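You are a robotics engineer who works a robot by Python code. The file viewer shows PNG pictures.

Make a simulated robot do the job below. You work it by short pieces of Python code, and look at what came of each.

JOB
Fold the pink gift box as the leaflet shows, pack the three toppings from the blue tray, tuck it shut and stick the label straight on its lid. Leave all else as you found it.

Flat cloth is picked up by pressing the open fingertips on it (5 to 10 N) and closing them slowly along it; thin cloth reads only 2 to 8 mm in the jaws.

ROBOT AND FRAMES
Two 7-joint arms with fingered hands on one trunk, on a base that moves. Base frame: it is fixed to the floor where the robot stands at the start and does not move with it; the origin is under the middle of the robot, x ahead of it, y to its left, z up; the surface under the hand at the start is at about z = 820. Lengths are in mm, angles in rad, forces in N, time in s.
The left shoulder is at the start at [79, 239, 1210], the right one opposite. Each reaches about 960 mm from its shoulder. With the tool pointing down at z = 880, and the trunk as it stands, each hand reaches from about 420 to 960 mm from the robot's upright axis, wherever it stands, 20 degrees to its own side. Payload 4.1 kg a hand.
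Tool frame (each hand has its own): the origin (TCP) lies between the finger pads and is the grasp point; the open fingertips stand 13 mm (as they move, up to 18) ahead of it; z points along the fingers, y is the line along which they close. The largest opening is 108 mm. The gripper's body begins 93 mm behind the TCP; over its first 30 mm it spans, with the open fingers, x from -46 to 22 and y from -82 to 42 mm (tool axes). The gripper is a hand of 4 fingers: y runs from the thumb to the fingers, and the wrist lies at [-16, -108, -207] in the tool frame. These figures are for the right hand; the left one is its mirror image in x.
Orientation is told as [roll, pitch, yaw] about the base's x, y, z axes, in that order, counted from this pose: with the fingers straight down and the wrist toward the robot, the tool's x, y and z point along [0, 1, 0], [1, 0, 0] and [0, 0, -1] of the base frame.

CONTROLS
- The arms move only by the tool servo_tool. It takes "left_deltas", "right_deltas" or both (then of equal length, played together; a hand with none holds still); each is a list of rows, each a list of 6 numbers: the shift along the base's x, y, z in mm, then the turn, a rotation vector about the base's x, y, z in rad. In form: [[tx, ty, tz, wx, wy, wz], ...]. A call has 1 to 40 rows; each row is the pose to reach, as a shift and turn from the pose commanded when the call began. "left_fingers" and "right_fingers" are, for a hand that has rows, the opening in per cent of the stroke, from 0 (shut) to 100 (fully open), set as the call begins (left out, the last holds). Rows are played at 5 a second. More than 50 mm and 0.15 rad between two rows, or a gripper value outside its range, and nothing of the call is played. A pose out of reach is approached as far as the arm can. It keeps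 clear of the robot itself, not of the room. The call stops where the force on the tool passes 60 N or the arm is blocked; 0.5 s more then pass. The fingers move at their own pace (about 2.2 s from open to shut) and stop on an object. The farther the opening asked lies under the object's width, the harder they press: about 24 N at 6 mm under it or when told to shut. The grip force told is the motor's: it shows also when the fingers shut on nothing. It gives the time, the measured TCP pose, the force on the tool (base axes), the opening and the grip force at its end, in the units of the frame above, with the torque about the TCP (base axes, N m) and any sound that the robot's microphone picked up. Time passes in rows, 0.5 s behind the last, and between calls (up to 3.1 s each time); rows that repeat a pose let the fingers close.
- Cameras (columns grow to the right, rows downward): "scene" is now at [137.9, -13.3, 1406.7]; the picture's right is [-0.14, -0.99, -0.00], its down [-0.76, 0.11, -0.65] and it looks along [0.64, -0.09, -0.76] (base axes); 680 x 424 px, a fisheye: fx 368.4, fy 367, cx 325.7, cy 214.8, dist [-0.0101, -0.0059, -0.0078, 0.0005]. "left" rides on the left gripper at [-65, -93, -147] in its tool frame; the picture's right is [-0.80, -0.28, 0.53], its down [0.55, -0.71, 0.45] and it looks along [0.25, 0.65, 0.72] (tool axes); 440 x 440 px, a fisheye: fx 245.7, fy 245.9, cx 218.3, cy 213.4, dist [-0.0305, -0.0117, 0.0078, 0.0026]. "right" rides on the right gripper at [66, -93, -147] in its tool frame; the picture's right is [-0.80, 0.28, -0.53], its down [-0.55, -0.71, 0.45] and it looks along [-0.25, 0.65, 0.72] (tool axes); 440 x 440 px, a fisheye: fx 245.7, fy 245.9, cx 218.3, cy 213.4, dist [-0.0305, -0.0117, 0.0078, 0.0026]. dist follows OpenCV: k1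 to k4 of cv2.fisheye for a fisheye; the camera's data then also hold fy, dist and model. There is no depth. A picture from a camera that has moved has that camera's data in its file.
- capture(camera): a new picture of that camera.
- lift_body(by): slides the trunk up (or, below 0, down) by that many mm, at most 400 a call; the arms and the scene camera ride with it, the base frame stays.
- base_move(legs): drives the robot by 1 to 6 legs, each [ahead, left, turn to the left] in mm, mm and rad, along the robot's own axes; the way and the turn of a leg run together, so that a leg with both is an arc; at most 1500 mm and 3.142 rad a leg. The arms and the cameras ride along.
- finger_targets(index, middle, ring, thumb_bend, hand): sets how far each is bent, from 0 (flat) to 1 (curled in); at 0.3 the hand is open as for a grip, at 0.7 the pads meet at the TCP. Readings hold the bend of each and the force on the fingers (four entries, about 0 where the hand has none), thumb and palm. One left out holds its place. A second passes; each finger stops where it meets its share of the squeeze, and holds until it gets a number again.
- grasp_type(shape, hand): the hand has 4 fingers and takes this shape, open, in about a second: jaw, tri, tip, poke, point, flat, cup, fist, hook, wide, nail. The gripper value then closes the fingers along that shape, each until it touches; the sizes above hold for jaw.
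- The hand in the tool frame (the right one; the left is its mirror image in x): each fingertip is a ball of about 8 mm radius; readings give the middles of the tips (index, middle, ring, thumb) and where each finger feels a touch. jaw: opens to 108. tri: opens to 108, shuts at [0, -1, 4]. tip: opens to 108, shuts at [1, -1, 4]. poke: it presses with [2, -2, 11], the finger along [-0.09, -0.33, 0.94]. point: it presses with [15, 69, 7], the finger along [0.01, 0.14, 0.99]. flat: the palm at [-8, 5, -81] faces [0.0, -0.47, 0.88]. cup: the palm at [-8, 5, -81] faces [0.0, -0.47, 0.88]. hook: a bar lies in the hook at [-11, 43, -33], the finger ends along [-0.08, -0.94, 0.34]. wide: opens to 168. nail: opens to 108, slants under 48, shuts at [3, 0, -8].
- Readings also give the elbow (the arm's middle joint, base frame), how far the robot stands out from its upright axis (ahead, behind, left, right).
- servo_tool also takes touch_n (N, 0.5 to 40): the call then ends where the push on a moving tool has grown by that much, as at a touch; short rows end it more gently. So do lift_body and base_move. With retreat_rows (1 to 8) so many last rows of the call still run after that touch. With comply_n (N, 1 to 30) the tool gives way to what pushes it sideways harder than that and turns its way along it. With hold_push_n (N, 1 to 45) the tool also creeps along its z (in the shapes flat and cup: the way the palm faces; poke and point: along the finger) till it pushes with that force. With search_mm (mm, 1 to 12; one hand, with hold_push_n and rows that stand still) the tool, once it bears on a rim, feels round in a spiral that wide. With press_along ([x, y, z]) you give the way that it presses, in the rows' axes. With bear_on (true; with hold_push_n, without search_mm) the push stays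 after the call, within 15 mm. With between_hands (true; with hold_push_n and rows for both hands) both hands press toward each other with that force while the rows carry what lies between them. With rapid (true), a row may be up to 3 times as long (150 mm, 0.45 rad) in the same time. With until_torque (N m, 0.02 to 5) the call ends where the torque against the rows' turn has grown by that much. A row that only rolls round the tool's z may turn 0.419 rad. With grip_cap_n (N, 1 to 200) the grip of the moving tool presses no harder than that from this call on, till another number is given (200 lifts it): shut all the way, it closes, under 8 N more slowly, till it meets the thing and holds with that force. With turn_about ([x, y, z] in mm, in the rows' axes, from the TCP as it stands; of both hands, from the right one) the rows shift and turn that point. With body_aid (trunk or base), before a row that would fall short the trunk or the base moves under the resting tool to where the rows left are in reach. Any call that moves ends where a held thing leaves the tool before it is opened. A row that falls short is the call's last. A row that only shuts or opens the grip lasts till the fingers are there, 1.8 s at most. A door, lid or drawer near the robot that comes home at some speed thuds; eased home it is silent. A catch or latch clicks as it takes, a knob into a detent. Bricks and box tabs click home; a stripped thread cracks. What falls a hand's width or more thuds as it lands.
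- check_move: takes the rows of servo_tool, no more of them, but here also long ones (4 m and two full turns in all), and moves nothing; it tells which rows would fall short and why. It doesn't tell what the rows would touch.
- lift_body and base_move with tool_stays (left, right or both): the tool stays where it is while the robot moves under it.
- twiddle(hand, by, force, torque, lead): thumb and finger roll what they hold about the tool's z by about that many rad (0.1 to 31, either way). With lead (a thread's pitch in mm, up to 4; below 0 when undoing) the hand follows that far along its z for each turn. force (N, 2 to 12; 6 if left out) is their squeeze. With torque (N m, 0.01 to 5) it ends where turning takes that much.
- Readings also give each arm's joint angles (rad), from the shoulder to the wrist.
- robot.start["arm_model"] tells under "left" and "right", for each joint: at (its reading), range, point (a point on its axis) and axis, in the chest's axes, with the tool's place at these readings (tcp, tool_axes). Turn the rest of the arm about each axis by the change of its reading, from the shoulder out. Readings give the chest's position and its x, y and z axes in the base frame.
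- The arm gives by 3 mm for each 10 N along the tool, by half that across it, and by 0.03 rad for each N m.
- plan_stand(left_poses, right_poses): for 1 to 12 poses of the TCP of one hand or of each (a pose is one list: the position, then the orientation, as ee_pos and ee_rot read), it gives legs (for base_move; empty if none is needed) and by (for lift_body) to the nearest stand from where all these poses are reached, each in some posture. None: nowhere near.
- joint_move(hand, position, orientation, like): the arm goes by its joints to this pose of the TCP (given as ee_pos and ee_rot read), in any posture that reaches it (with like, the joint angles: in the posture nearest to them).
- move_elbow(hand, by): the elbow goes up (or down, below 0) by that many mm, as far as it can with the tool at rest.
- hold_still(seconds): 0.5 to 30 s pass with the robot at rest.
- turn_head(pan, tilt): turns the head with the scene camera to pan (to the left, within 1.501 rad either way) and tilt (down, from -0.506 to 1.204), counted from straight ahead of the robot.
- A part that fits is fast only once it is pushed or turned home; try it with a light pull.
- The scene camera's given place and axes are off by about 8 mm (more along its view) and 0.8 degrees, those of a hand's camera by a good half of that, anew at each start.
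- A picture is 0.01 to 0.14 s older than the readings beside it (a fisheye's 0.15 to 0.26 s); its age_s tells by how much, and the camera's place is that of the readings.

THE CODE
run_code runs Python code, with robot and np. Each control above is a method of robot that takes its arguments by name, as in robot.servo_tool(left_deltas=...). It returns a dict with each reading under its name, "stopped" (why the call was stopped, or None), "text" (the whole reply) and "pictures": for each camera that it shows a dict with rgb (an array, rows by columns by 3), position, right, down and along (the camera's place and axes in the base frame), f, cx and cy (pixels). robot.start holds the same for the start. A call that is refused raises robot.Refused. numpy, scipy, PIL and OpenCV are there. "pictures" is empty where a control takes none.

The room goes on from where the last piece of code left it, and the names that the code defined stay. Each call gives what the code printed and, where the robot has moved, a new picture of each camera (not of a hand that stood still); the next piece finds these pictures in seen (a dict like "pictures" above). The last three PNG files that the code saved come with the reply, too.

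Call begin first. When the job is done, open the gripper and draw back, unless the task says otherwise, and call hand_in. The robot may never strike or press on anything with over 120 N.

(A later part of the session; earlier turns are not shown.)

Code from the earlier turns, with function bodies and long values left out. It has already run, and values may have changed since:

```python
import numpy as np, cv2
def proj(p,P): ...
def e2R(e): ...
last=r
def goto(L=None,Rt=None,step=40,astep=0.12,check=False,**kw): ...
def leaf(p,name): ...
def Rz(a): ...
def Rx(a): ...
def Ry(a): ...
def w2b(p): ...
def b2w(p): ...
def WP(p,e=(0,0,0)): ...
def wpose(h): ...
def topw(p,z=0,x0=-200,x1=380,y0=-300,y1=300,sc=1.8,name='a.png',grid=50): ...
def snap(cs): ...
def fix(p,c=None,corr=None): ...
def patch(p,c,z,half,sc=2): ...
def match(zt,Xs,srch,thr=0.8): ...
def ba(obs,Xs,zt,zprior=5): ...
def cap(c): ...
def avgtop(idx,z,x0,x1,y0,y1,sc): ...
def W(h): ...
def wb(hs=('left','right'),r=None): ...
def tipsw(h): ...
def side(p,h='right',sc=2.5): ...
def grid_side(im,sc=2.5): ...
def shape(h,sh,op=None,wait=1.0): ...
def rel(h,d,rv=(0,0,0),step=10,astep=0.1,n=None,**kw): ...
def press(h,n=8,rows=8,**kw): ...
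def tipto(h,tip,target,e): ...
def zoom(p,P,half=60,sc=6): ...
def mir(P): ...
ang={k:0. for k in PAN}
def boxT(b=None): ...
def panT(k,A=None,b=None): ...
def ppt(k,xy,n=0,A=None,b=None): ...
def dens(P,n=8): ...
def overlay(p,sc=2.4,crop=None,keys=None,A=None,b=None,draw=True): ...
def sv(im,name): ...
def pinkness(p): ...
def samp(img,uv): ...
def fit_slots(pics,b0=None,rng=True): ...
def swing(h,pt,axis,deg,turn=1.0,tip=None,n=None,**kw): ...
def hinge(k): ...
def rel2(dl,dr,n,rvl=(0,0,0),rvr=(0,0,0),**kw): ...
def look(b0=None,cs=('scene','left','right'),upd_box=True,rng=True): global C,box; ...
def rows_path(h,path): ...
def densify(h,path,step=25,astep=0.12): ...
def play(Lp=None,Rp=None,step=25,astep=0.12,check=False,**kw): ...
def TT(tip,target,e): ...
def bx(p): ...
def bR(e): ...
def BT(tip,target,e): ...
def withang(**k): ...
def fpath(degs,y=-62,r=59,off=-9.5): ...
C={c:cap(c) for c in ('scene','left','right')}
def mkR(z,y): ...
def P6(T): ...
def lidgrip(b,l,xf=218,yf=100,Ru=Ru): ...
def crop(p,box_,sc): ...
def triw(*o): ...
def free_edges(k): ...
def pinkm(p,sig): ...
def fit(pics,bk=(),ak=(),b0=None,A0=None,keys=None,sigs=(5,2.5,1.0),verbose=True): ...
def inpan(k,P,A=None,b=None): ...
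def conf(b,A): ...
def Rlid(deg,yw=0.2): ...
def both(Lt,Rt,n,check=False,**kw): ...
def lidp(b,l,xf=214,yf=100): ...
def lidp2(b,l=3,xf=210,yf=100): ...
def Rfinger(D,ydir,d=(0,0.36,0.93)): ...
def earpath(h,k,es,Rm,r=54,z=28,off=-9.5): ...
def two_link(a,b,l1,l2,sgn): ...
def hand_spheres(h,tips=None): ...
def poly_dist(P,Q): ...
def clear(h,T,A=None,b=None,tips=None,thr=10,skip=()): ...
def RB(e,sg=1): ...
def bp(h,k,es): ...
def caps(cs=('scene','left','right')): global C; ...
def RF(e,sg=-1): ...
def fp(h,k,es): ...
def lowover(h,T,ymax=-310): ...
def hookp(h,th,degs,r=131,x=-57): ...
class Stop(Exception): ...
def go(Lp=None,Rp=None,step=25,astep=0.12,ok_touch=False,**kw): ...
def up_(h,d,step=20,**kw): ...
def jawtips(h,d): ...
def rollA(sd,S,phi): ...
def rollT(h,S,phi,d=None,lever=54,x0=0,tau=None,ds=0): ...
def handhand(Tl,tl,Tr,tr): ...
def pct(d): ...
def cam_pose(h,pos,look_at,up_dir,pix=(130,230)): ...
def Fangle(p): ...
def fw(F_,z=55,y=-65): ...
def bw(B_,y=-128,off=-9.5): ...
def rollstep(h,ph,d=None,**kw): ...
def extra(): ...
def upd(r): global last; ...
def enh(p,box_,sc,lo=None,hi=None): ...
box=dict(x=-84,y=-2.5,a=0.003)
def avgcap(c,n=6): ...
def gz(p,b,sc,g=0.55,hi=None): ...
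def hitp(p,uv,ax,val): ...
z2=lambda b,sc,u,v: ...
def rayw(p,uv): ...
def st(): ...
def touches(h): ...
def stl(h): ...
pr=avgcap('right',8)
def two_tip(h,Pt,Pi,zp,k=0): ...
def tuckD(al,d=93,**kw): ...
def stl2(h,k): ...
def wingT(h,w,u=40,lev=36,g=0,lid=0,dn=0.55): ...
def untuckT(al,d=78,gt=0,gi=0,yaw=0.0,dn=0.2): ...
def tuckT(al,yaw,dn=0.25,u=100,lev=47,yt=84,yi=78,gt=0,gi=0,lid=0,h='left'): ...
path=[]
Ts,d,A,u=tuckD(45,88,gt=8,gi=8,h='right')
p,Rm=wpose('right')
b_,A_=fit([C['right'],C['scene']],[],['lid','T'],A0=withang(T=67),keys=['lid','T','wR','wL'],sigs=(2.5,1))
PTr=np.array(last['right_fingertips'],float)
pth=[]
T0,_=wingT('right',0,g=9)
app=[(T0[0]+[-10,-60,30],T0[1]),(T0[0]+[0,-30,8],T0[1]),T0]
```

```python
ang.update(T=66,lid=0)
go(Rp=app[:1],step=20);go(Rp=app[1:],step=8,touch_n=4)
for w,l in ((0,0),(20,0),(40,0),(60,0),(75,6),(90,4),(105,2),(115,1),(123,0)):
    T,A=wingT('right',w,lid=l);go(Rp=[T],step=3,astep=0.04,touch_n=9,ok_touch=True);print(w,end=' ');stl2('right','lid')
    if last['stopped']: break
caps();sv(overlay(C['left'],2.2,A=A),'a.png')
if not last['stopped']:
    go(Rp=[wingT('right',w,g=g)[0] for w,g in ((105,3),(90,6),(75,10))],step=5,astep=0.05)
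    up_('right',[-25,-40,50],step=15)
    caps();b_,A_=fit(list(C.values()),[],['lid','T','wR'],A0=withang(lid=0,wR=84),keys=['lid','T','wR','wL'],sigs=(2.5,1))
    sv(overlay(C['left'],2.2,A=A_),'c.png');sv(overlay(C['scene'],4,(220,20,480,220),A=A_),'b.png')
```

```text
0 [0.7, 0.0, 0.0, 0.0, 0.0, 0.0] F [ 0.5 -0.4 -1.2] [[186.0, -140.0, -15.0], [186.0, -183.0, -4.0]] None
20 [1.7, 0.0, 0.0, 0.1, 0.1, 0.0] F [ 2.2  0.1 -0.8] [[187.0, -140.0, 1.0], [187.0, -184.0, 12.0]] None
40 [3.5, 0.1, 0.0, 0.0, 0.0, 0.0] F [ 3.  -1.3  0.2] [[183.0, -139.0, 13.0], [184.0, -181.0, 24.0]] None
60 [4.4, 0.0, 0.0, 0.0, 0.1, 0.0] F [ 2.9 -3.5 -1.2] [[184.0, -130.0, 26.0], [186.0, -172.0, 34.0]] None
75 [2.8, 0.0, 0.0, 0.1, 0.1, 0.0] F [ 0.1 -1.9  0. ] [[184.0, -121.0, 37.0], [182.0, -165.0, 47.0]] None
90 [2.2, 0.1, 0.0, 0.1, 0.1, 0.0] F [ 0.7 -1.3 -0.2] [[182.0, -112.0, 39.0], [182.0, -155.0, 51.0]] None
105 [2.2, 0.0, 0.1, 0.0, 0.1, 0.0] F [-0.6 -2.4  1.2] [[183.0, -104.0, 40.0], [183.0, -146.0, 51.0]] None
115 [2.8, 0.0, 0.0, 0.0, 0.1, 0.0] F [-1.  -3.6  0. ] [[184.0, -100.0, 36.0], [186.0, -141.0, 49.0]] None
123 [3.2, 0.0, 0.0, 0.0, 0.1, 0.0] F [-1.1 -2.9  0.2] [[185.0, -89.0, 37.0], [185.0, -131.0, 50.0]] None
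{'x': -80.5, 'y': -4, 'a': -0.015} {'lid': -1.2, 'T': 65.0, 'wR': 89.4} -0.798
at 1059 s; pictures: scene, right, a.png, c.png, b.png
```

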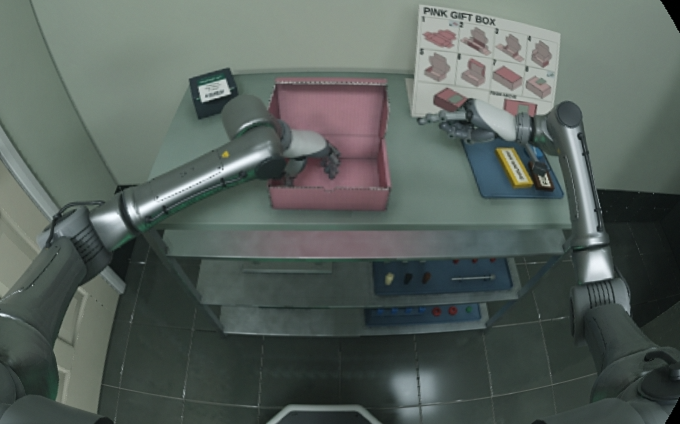

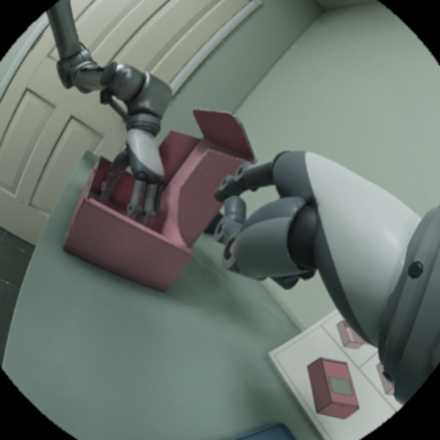

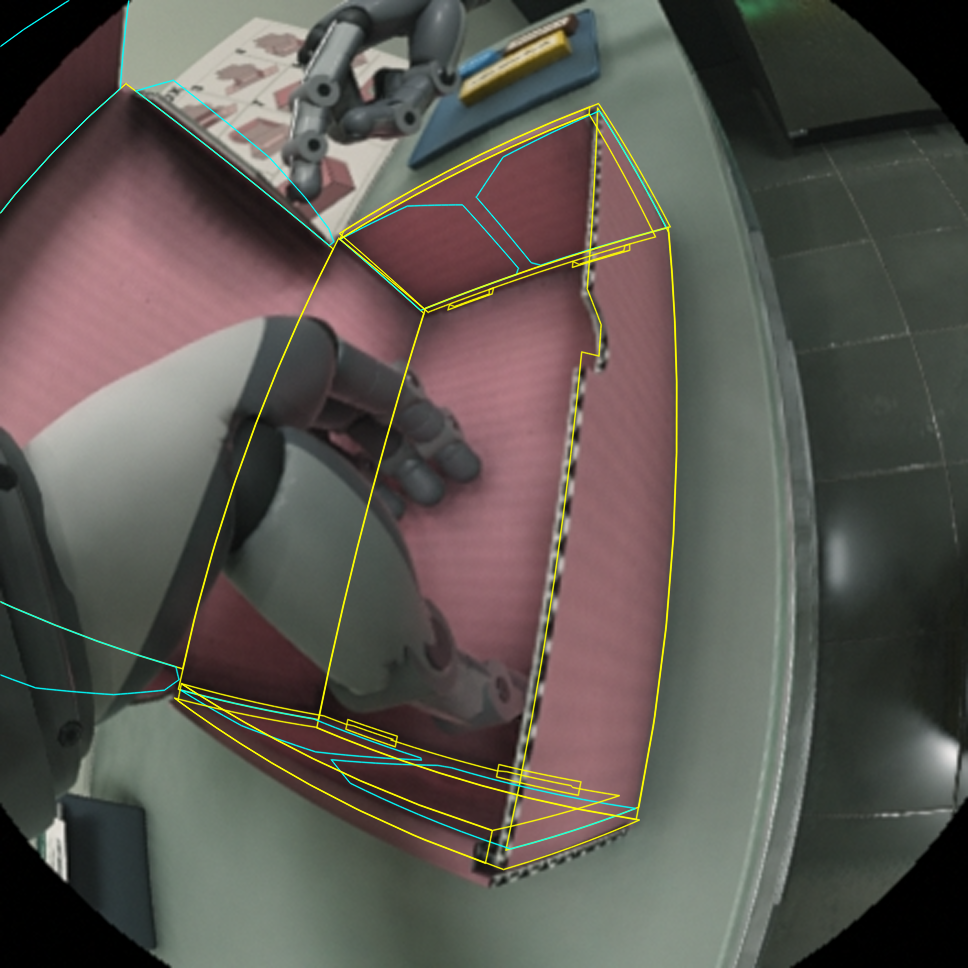

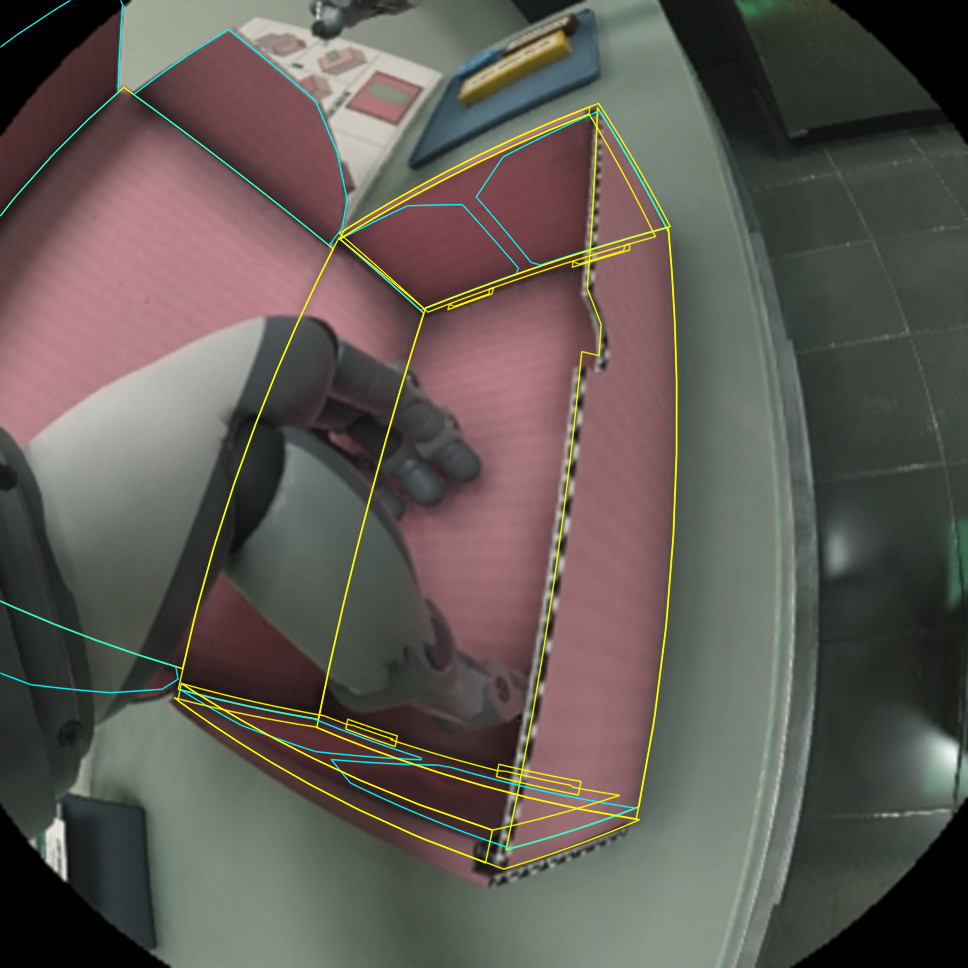

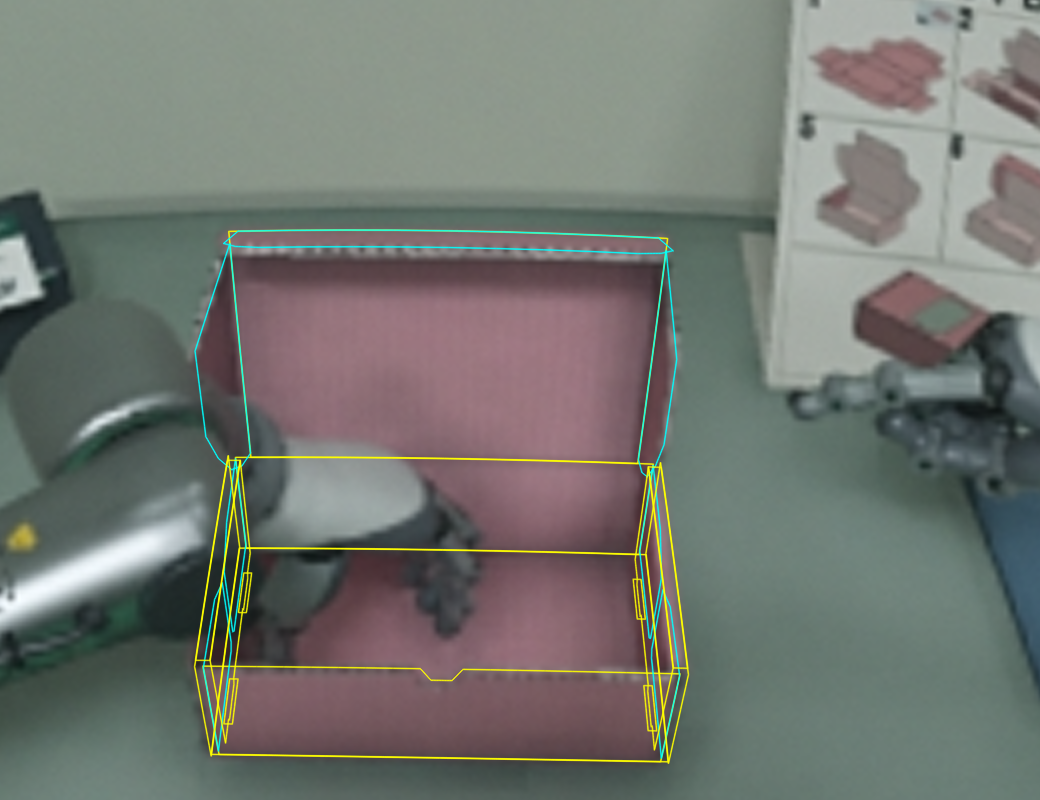

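```python
ang.update(wR=89,T=66,lid=-0.5)
rel('left',[0,0,18],step=5)
p,Rm=wpose('left')
pthL=[(p+[-8,0,40],Rm),(p+[-32,0,85],Rm),(p+[-55,60,125],Rm),(np.array([-120,200,170.]),bR([0,-0.5,-1.2]))]
print([clear('left',T,thr=10) for T in pthL])
go(Lp=pthL,Rp=[(np.array([-140,-200,180.]),bR([0,-0.3,1.1]))],step=15)
shape('right','jaw',70);shape('left','point',wait=1.0)
THr=(bx([-10,-39,15]),bR([0,0,1.0])@Ry(-0.06))
pthR=[(THr[0]+[-50,-40,125],THr[1]),(THr[0]+[-30,0,85],THr[1]),(THr[0]+[-6,0,45],THr[1]),(THr[0]+[0,0,7],THr[1])]
print([clear('right',T,thr=8) for T in pthR])
Tw=wingT('left',78,g=12)[0]
go(Rp=pthR[:2],Lp=[(Tw[0]+[-15,40,40],Tw[1])],step=20)
go(Rp=pthR[2:],step=10,touch_n=5);press('right',25,8)
go(Lp=[Tw],step=10,touch_n=4)
caps();b_,A_=fit(list(C.values()),['x','y','a'],['wL'],sigs=(2.5,1))
sv(overlay(C['right'],2.2,A=A_,b=b_),'c.png');sv(overlay(C['left'],2.2,A=A_,b=b_),'a.png')
```

```text
[{}, {}, {}, {}]
[{}, {}, {}, {'idx_tip/base': 7, 'mid_tip/base': 7}]
{'x': -80.306, 'y': 1.097, 'a': -0.017} {'wL': 86.4} -0.345
at 1085 s; pictures: scene, right, left, c.png, a.png
```

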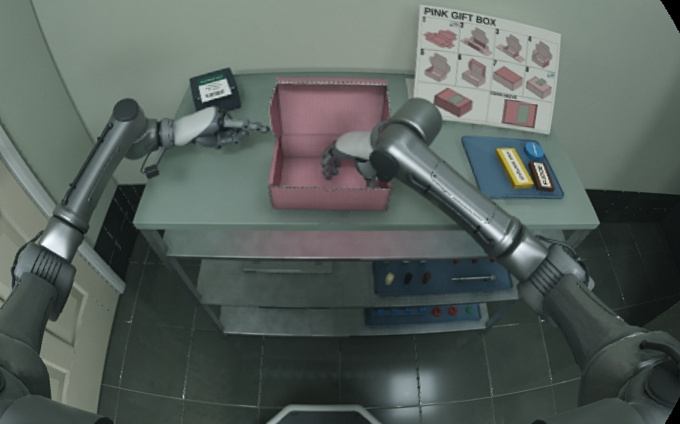

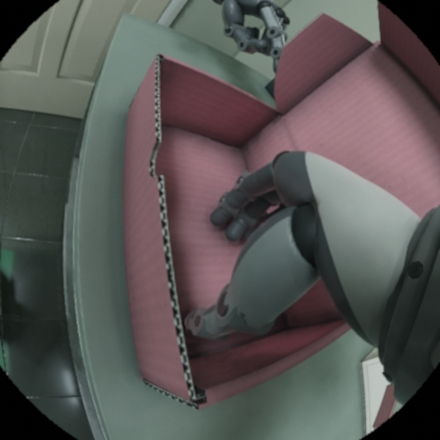

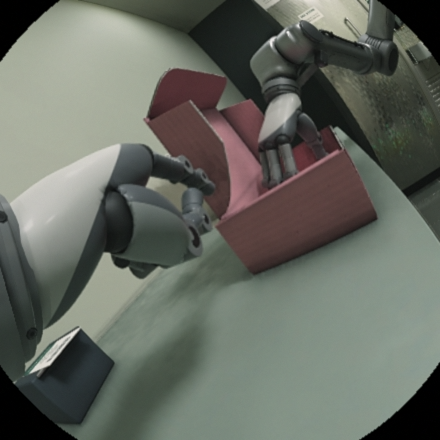

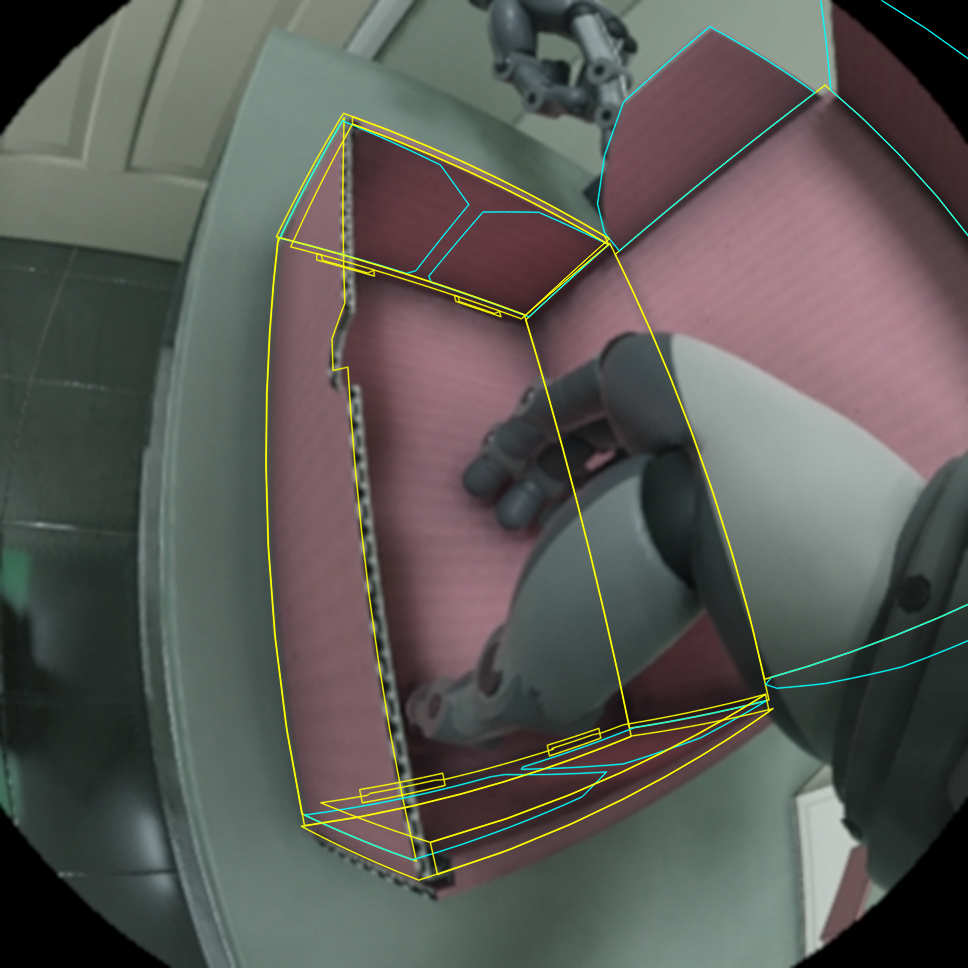

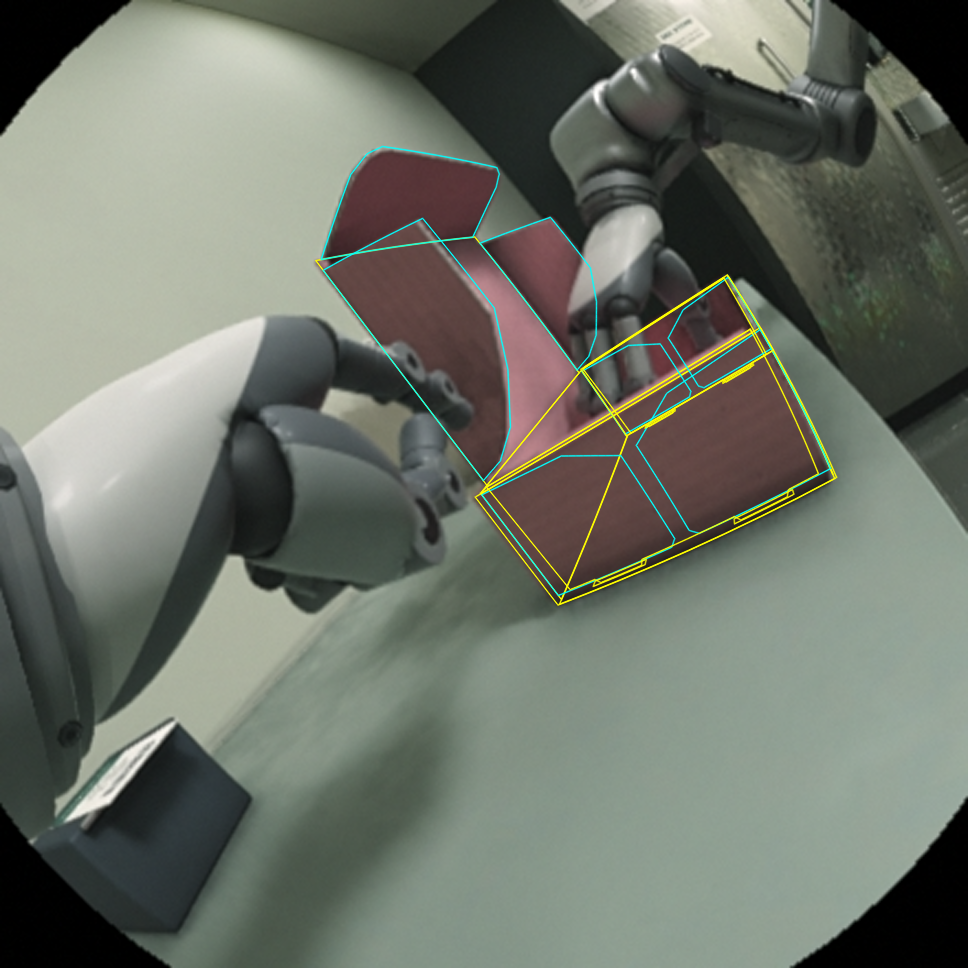

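```python
box.update(x=-80,y=-3,a=-0.015)
for w,l in ((90,2),(105,1),(118,0),(124,0)):
    T,A=wingT('left',w,lid=l);go(Lp=[T],step=3,astep=0.04,touch_n=9,ok_touch=True);print(w,end=' ');stl2('left','lid')
    if last['stopped']: break
go(Lp=[wingT('left',w,g=g)[0] for w,g in ((105,3),(90,6),(75,10))],step=5,astep=0.05)
up_('left',[-35,50,60],step=15)
caps();b_,A_=fit(list(C.values()),[],['lid','T','wL'],A0=withang(wL=86),keys=['lid','T','wR','wL'],sigs=(2.5,1))
sv(overlay(C['right'],2.2,A=A_),'c.png')
ang.update(wL=A_['wL'])
rel('right',[0,0,18],step=5)
p,Rm=wpose('right')
go(Rp=[(p+[-8,0,40],Rm),(p+[-32,0,85],Rm),(p+[-55,-60,130],Rm),(np.array([-130,-250,200.]),e2R([0,0,0.8]))],step=15);wb()
caps();sv(cv2.resize(C['right']['rgb'],None,fx=2.2,fy=2.2,interpolation=cv2.INTER_CUBIC),'a.png');sv(crop(C['scene'],(450,120,580,215),8),'b.png')
```

```text
90 [0.4, 0.0, 0.1, 0.0, 0.1, 0.0] F [ 0.9  0.4 -0.2] [[183.0, 115.0, 36.0], [184.0, 157.0, 49.0]] None
105 [1.4, 0.0, 0.0, 0.0, 0.0, 0.0] F [-0.3  1.3  0.3] [[184.0, 104.0, 37.0], [185.0, 147.0, 50.0]] None
118 [2.3, 0.0, 0.0, 0.0, 0.0, 0.0] F [-1.3  2.5 -0.4] [[185.0, 97.0, 39.0], [186.0, 140.0, 52.0]] None
124 [2.6, 0.0, 0.0, 0.0, 0.0, 0.0] F [-0.8  2.7 -1.3] [[186.0, 92.0, 34.0], [186.0, 135.0, 47.0]] None
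{'x': -80, 'y': -3, 'a': -0.015} {'lid': -1.1, 'T': 68.2, 'wL': 87.1} -0.754
  >> stopped in row 4 (right hand) the held thing left the tool; the commanded pose is now the measured one
l [-69.  232.2 128.8] [ 0.006 -0.699 -1.265] F [0.4 0.2 0.2] w 0.4 ff [0.0, 0.0, 0.0, 0.0, 0.0, 0.0]
r [-129.9 -249.6  200.2] [ 0.002 -0.004  0.797] F [0.6 0.8 0.1] w 75.8 ff [0.0, 0.0, 0.0, 0.0, 0.1, 0.1]
  t 1101.3 stopped None ["right joints allow a turn about the tool's z of: [2.443, -3.316]"]
at 1102 s; pictures: scene, right, left, c.png, a.png, b.png
```

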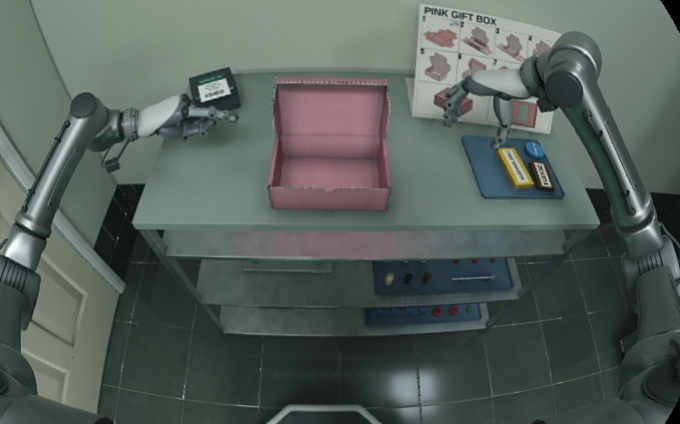

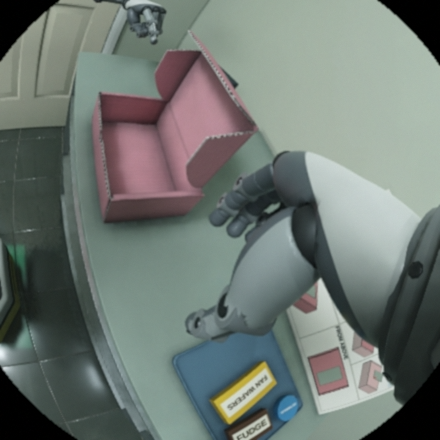

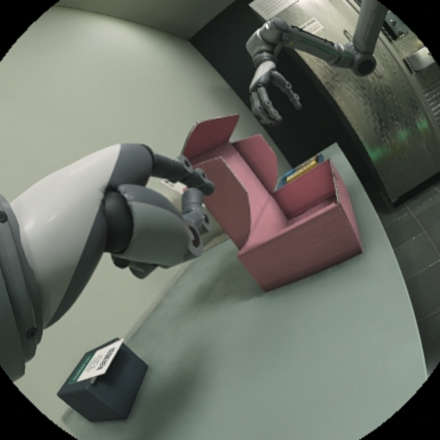

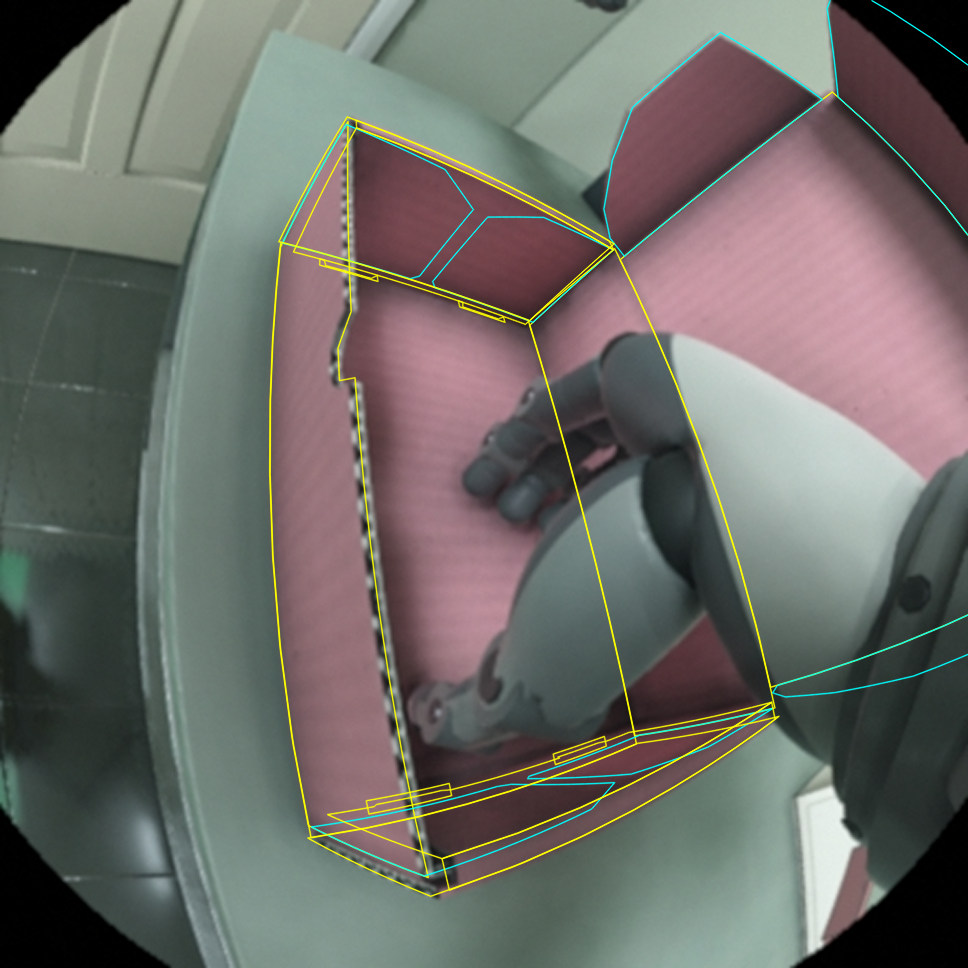

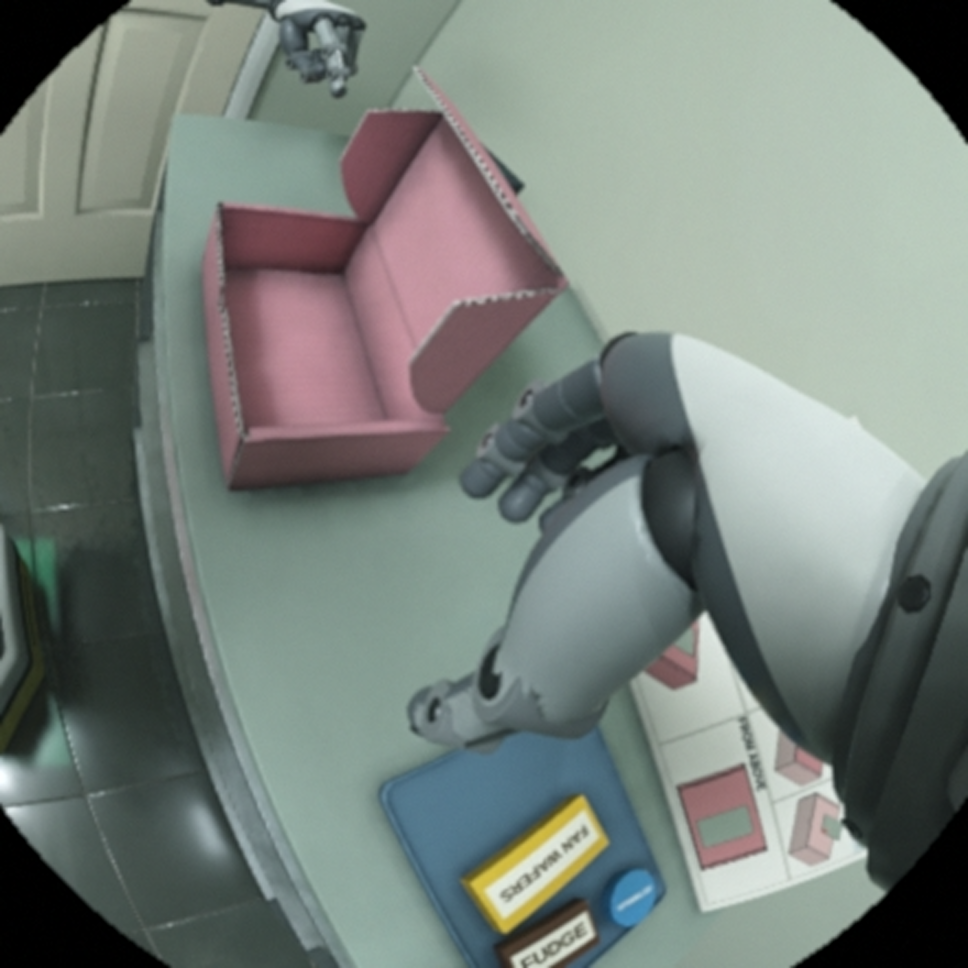

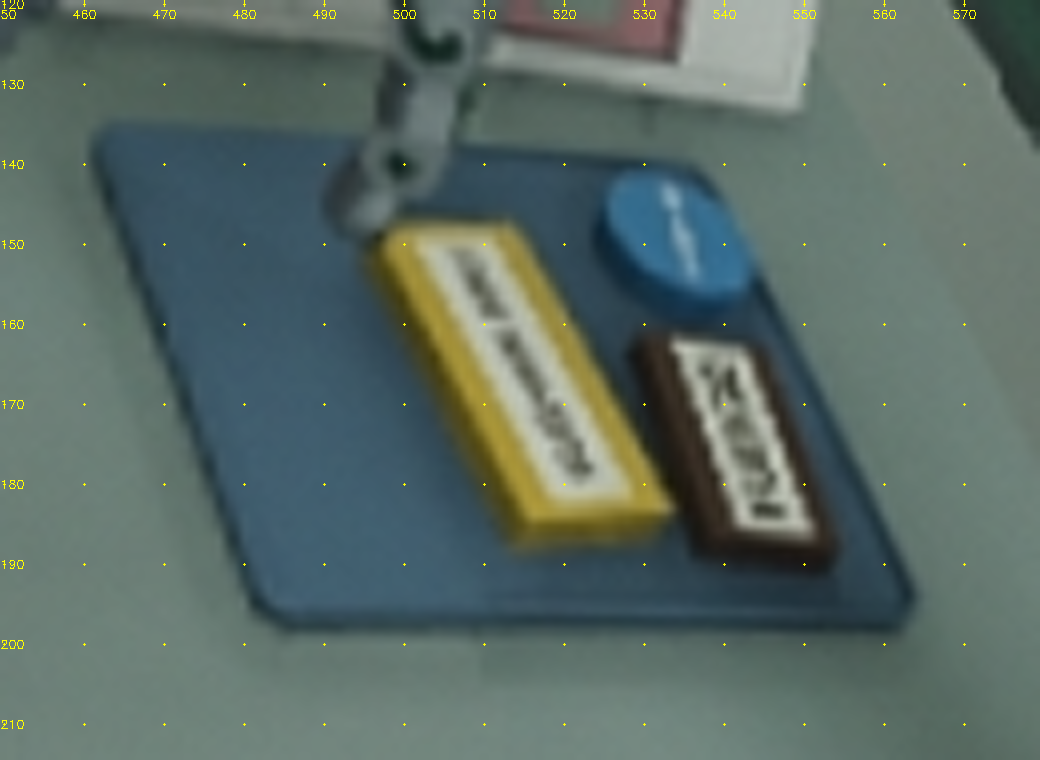

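```python
ang.update(wL=87,wR=89,T=67,lid=-1)
V=[]
for P,e in [((-30,-560,120),(0,0,0.0)),((10,-400,110),(0,0,1.2))]:
    print(play(Rp=[(np.array(P,float)+[0,0,40],e2R(e)),(np.array(P,float),e2R(e))],step=50,astep=0.15,check=True)[:200])
go(Rp=[(np.array([-30,-560,150.]),e2R([0,0,0])),(np.array([-30,-560,120.]),e2R([0,0,0]))],step=25);upd(robot.hold_still(seconds=0.6));V.append(avgcap('right',4))
go(Rp=[(np.array([10,-400,120.]),e2R([0,0,1.2]))],step=25);upd(robot.hold_still(seconds=0.6));V.append(avgcap('right',4))
for v,n in zip(V,'ab'):
    c=proj(v,w2b([0,-490,15]));print(c)
    sv(cv2.resize(v['rgb'],None,fx=2.2,fy=2.2,interpolation=cv2.INTER_CUBIC),n+'.png')
```

```text
every row is in reach
every row is in reach
[122.06618406 236.0620173 ]
[154.16356019 369.20777226]
at 1110 s; pictures: scene, right, a.png, b.png
```

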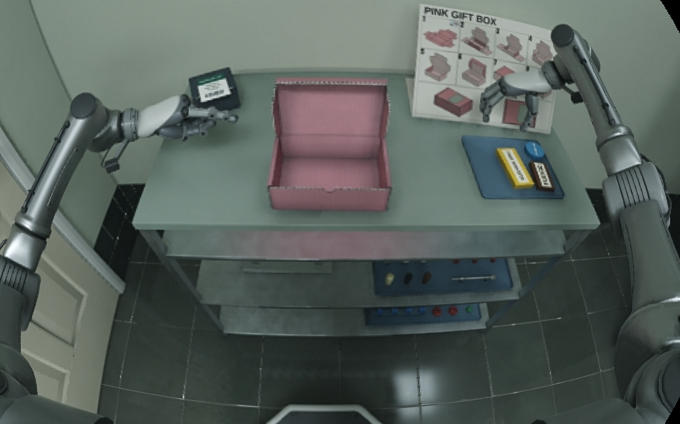

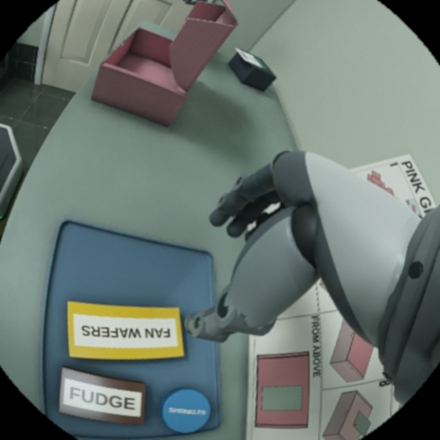

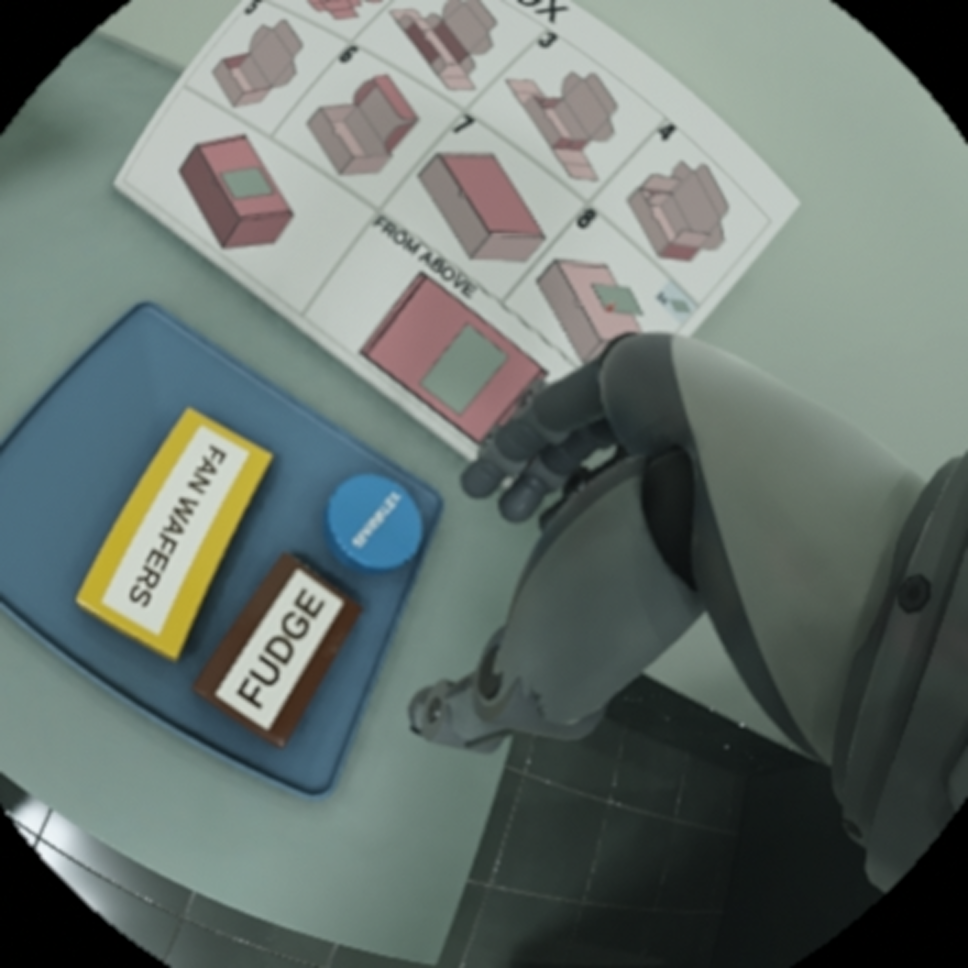

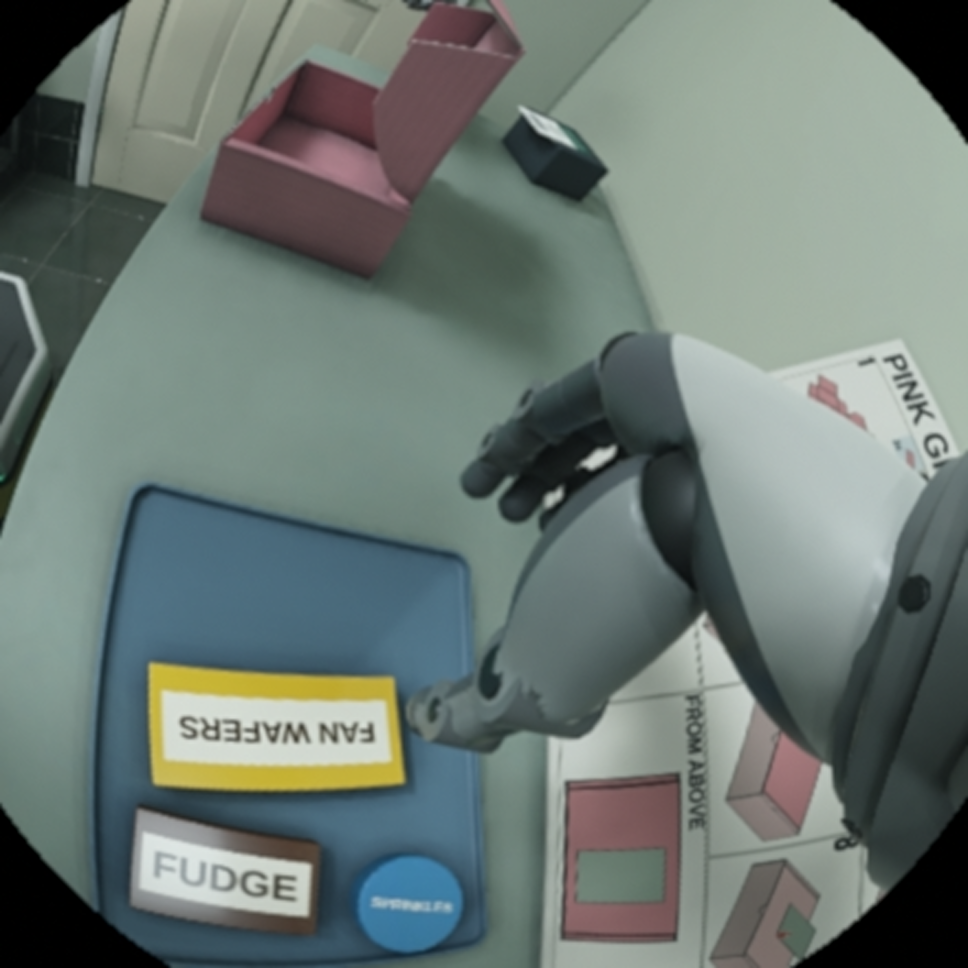

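```python
q=lambda u,v,s=2.2:((u+0.5)/s-0.5,(v+0.5)/s-0.5)
pts={'W_bl':((190,408),(392,677)),'W_br':((273,455),(406,784)),'W_fr':((182,648),(153,784)),'W_fl':((78,597),(149,662)),
'F_bl':((293,556),(320,843)),'F_br':((364,607),(316,935)),'F_fr':((283,738),(130,903)),'F_fl':((197,686),(136,810)),
'tin':((377,520),(411,905)),'tray_bl':((146,303),(466,556)),'tray_br':((441,500),(484,941))}
TP={}
for k,(a,b) in pts.items():
    X,r_=triw((V[0],*q(*a)),(V[1],*q(*b)));TP[k]=X;print(k,X,r_)
```

```text
W_bl [  23.9 -419.4   21.8] [(-0.2, 0.0), (0.2, 0.2)]
W_br [  30.8 -473.2   21.6] [(0.6, -0.2), (-0.5, -0.4)]
W_fr [ -86.3 -485.5   37.9] [(-1.3, 0.2), (0.9, 1.3)]
W_fl [ -93.2 -432.5   25.1] [(-0.2, 0.0), (0.1, 0.2)]
F_bl [  -4.8 -509.7    0.8] [(-1.2, 0.3), (1.0, 1.0)]
F_br [ -15.1 -554.4   19.7] [(0.3, -0.1), (-0.3, -0.2)]
F_fr [ -97.5 -542.    32.7] [(-0.8, 0.2), (0.6, 0.7)]
F_fl [ -94.8 -499.5   23.5] [(-0.1, 0.0), (0.1, 0.1)]
tin [  32.5 -539.8   21.2] [(0.1, -0.0), (-0.1, -0.1)]
tray_bl [  83.1 -332.9   -4.6] [(-0.1, 0.0), (0.1, 0.1)]
tray_br [  79.2 -572.9    8.6] [(1.1, -0.5), (-1.2, -0.6)]
at 1110 s; pictures: none, as the robot has not moved
```

```python
a=topw(V[0],23,-130,110,-600,-380,3.6,None,20);b=topw(V[1],23,-130,110,-600,-380,3.6,None,20)
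sv(np.hstack([a,b]),'a.png')
caps(('scene',))
for nm,uv in dict(Wfl=(514.8,184),Wfr=(533.5,183.7),Wbl=(497.3,147.5),Wbr=(513.5,147)).items(): print(nm,np.round(hitp(C['scene'],uv,2,23),1))
for nm,uv in dict(Wfl_bot=(513.5,188),Wfr_bot=(531,187.5)).items(): print(nm,np.round(hitp(C['scene'],uv,2,4),1))
```

```text
Wfl [ -93.7 -428.3   23. ]
Wfr [ -90.3 -483.4   23. ]
Wbl [  25.2 -420.1   23. ]
Wbr [  31.7 -470.7   23. ]
Wfl_bot [ -89.8 -434.5    4. ]
Wfr_bot [ -86.2 -486.9    4. ]
at 1111 s; pictures: scene, a.png
```

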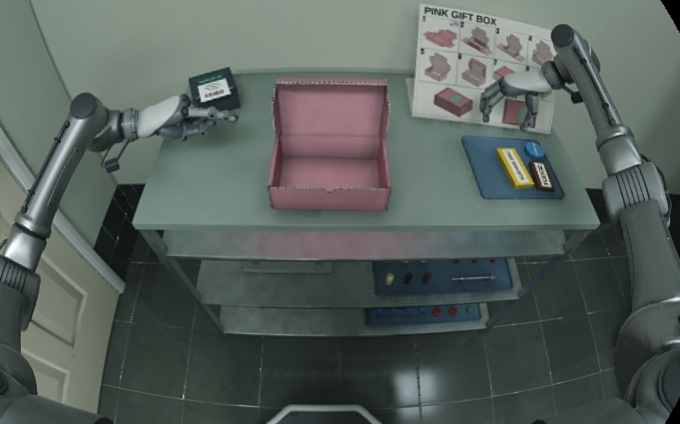

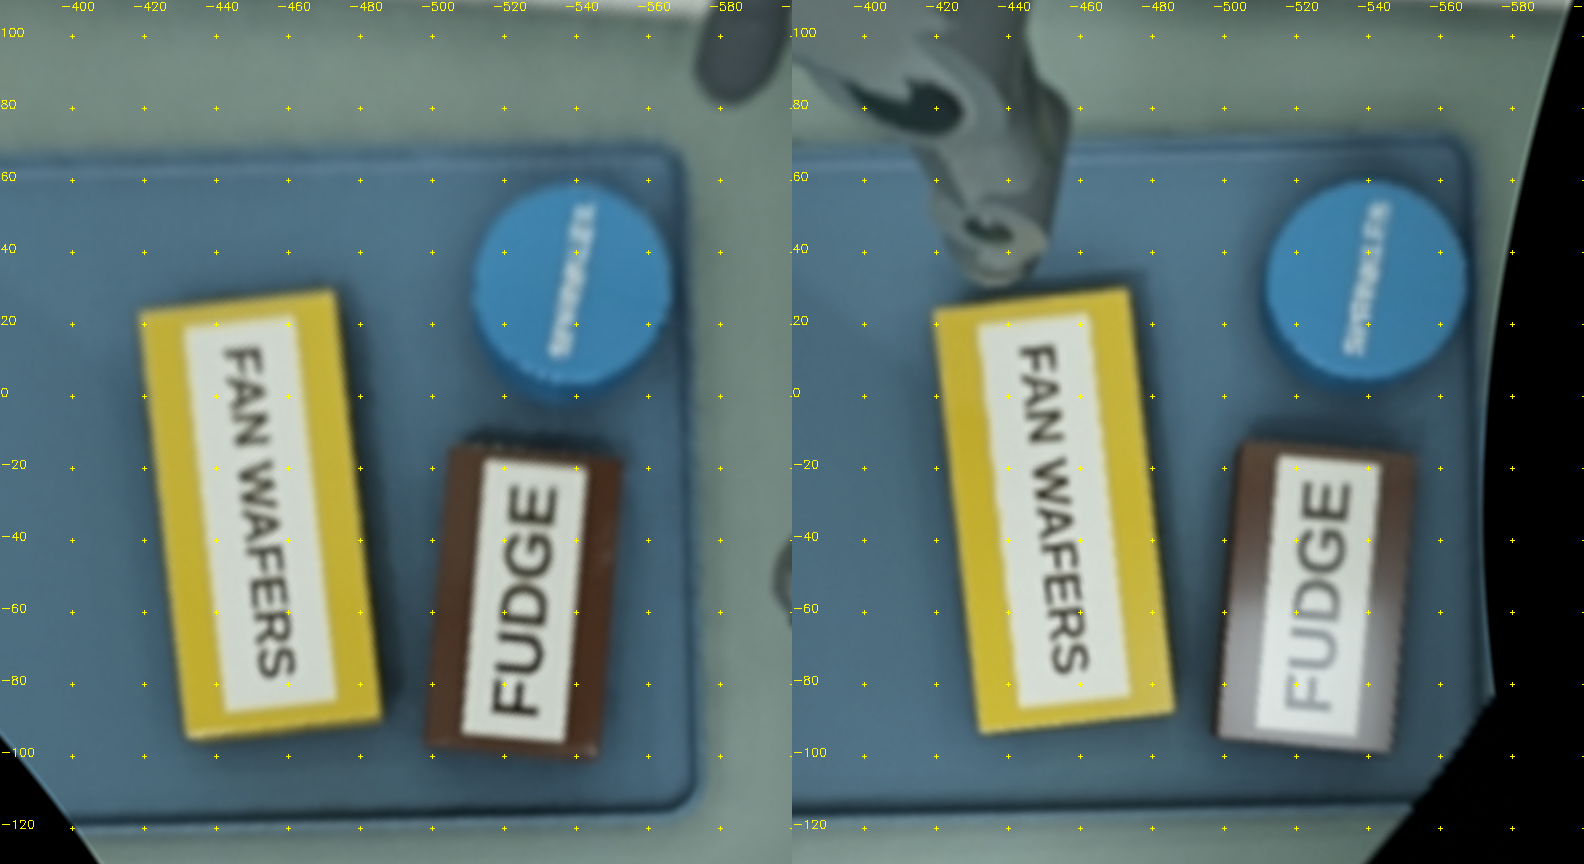

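```python
b_,A_=fit([C['scene'],V[1]],['x','y','a'],[],sigs=(2.5,1))
def Rg(a,tau): return Rz(a)@Ry(-tau)@e2R([0,0,np.pi/2])
print(np.round(Rg(0,0.2),2))
for tau in (0.15,0.22,0.28):
  for x in (-10,0,10,16):
    out={}
    for dz,dx in ((0,0),(30,0),(60,-5),(80,-15)):
        T=(bx([x+dx,42,17+dz]),Rg(box['a'],tau))
        for k,v in clear('right',T,tips=jawtips('right',79),thr=9).items():
            if 'base' not in k and 'table' not in k and '/e' not in k: out[k]=min(out.get(k,99),v)
    print(tau,x,out)
```

```text
{'x': -77.209, 'y': -2.484, 'a': -0.04} {} -0.265
[[-0.98  0.    0.2 ]
 [ 0.    1.    0.  ]
 [-0.2   0.   -0.98]]
0.15 -10 {'wrist/T': -9, 'ring/PL': 7, 'idx/IL': 3, 'mid/IL': 8, 'ring/IL': 2, 'idx/PL': 5, 'ring/wL': 6}
0.15 0 {'wrist/T': -19, 'ring/PL': 7, 'idx/IL': 3, 'mid/IL': 8, 'ring/IL': 2, 'wrist/wR': 7, 'ring/wL': 1, 'idx/PL': 5, 'palm/T': 5}
0.15 10 {'wrist/T': -28, 'ring/PL': 7, 'idx/IL': 3, 'mid/IL': 8, 'ring/IL': 2, 'wrist/wR': 3, 'ring/wL': -1, 'idx/PL': 5, 'palm/T': -4}
0.15 16 {'wrist/T': -33, 'ring/PL': 7, 'idx/IL': 3, 'mid/IL': 8, 'ring/IL': 2, 'wrist/wR': 1, 'ring/wL': -1, 'idx/PL': 5, 'palm/T': -9, 'mid/wL': 8}
0.22 -10 {'wrist/T': 5, 'ring/PL': 6, 'idx/IL': 3, 'mid/IL': 8, 'ring/IL': 2, 'idx/PL': 4, 'ring/wL': 8}
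0.22 0 {'wrist/T': -5, 'ring/PL': 6, 'idx/IL': 3, 'mid/IL': 8, 'ring/IL': 2, 'idx/PL': 4, 'ring/wL': 2}
0.22 10 {'wrist/T': -15, 'ring/PL': 6, 'idx/IL': 3, 'mid/IL': 8, 'ring/IL': 2, 'wrist/wR': 9, 'ring/wL': -1, 'idx/PL': 4, 'palm/T': 5}
0.22 16 {'wrist/T': -21, 'ring/PL': 6, 'idx/IL': 3, 'mid/IL': 8, 'ring/IL': 2, 'wrist/wR': 5, 'ring/wL': -1, 'idx/PL': 4, 'palm/T': -1, 'mid/wL': 9}
0.28 -10 {'ring/PL': 5, 'idx/IL': 3, 'mid/IL': 8, 'ring/IL': 2, 'idx/PL': 4}
0.28 0 {'ring/PL': 5, 'idx/IL': 3, 'mid/IL': 8, 'ring/IL': 2, 'wrist/T': 7, 'idx/PL': 4, 'ring/wL': 3}
0.28 10 {'wrist/T': -3, 'ring/PL': 5, 'idx/IL': 3, 'mid/IL': 8, 'ring/IL': 2, 'ring/wL': -1, 'idx/PL': 4}
0.28 16 {'wrist/T': -9, 'ring/PL': 5, 'idx/IL': 3, 'mid/IL': 8, 'ring/IL': 2, 'ring/wL': -1, 'idx/PL': 4, 'palm/T': 7}
at 1111 s; pictures: none, as the robot has not moved
```

```python
Wc=np.array([-32.5,-452.3]);Wa=0.109
u_=lambda a:np.array([np.cos(a),np.sin(a)])
P1=np.r_[Wc+22*u_(Wa),17.5];R1=Rg(Wa,0.05)
print(play(Rp=[(P1+[0,0,60],R1),(P1,R1),(P1+[0,32,6],R1)],step=50,astep=0.15,check=True)[:200])
go(Rp=[(P1+[0,0,70],R1),(P1+[0,0,28],R1)],step=20,right_fingers=pct(80),grip_cap_n=12);upd(robot.hold_still(seconds=0.5))
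print(np.round(tipsw('right'),1))
pr=avgcap('right',3);im=topw(pr,23,-130,110,-600,-380,3.6,None,20)
for t in tipsw('right'): cv2.circle(im,(int((-380-t[1])*3.6),int((110-t[0])*3.6)),int(8*3.6),(255,0,0),1)
sv(im,'a.png')
```

```text
right hand would fall short: row 3, 4, 5, 6, 7 (row 3: the arm is stretched; short by 5.0 mm and 0.035 rad; the last pose is in reach with the trunk moved by -100.0 mm; with body_aid the robot looks f
l [-69.5 230.7 127.4] [ 0.008 -0.701 -1.267] F [-0.8 -0.9  0.5] w 0.4 ff [0.0, 0.1, 0.0, 0.0, 0.0, 0.1]
r [  -3.5 -437.3   97.4] [-0.037 -0.004  1.539] F [-0.2 -0.   0.2] w 64.6 ff [0.1, 0.0, 0.1, 0.0, 0.0, 0.0]
  t 1112.3 stopped None ['right hand out of reach, approached as far as the arm can: row 4 (row 4: the arm is stretched; short by 6.0 mm and 0.035 rad)', "right joints allow a turn about the tool's z of: [0.0, 0.0]"]
Traceback (most recent call last):
  File "code141", line 6, in <module>
    go(Rp=[(P1+[0,0,70],R1),(P1+[0,0,28],R1)],step=20,right_fingers=pct(80),grip_cap_n=12);upd(robot.hold_still(seconds=0.5))
    ~~^^^^^^^^^^^^^^^^^^^^^^^^^^^^^^^^^^^^^^^^^^^^^^^^^^^^^^^^^^^^^^^^^^^^^^^^^^^^^^^^^^^^
  File "code69", line 27, in go
    if e>8: wb(); raise Stop(f'{h} off by {e:.1f}')
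                  ^^^^^^^^^^^^^^^^^^^^^^^^^^^^^^^^^
Stop: right off by 53.9
at 1112 s; pictures: scene, right
```

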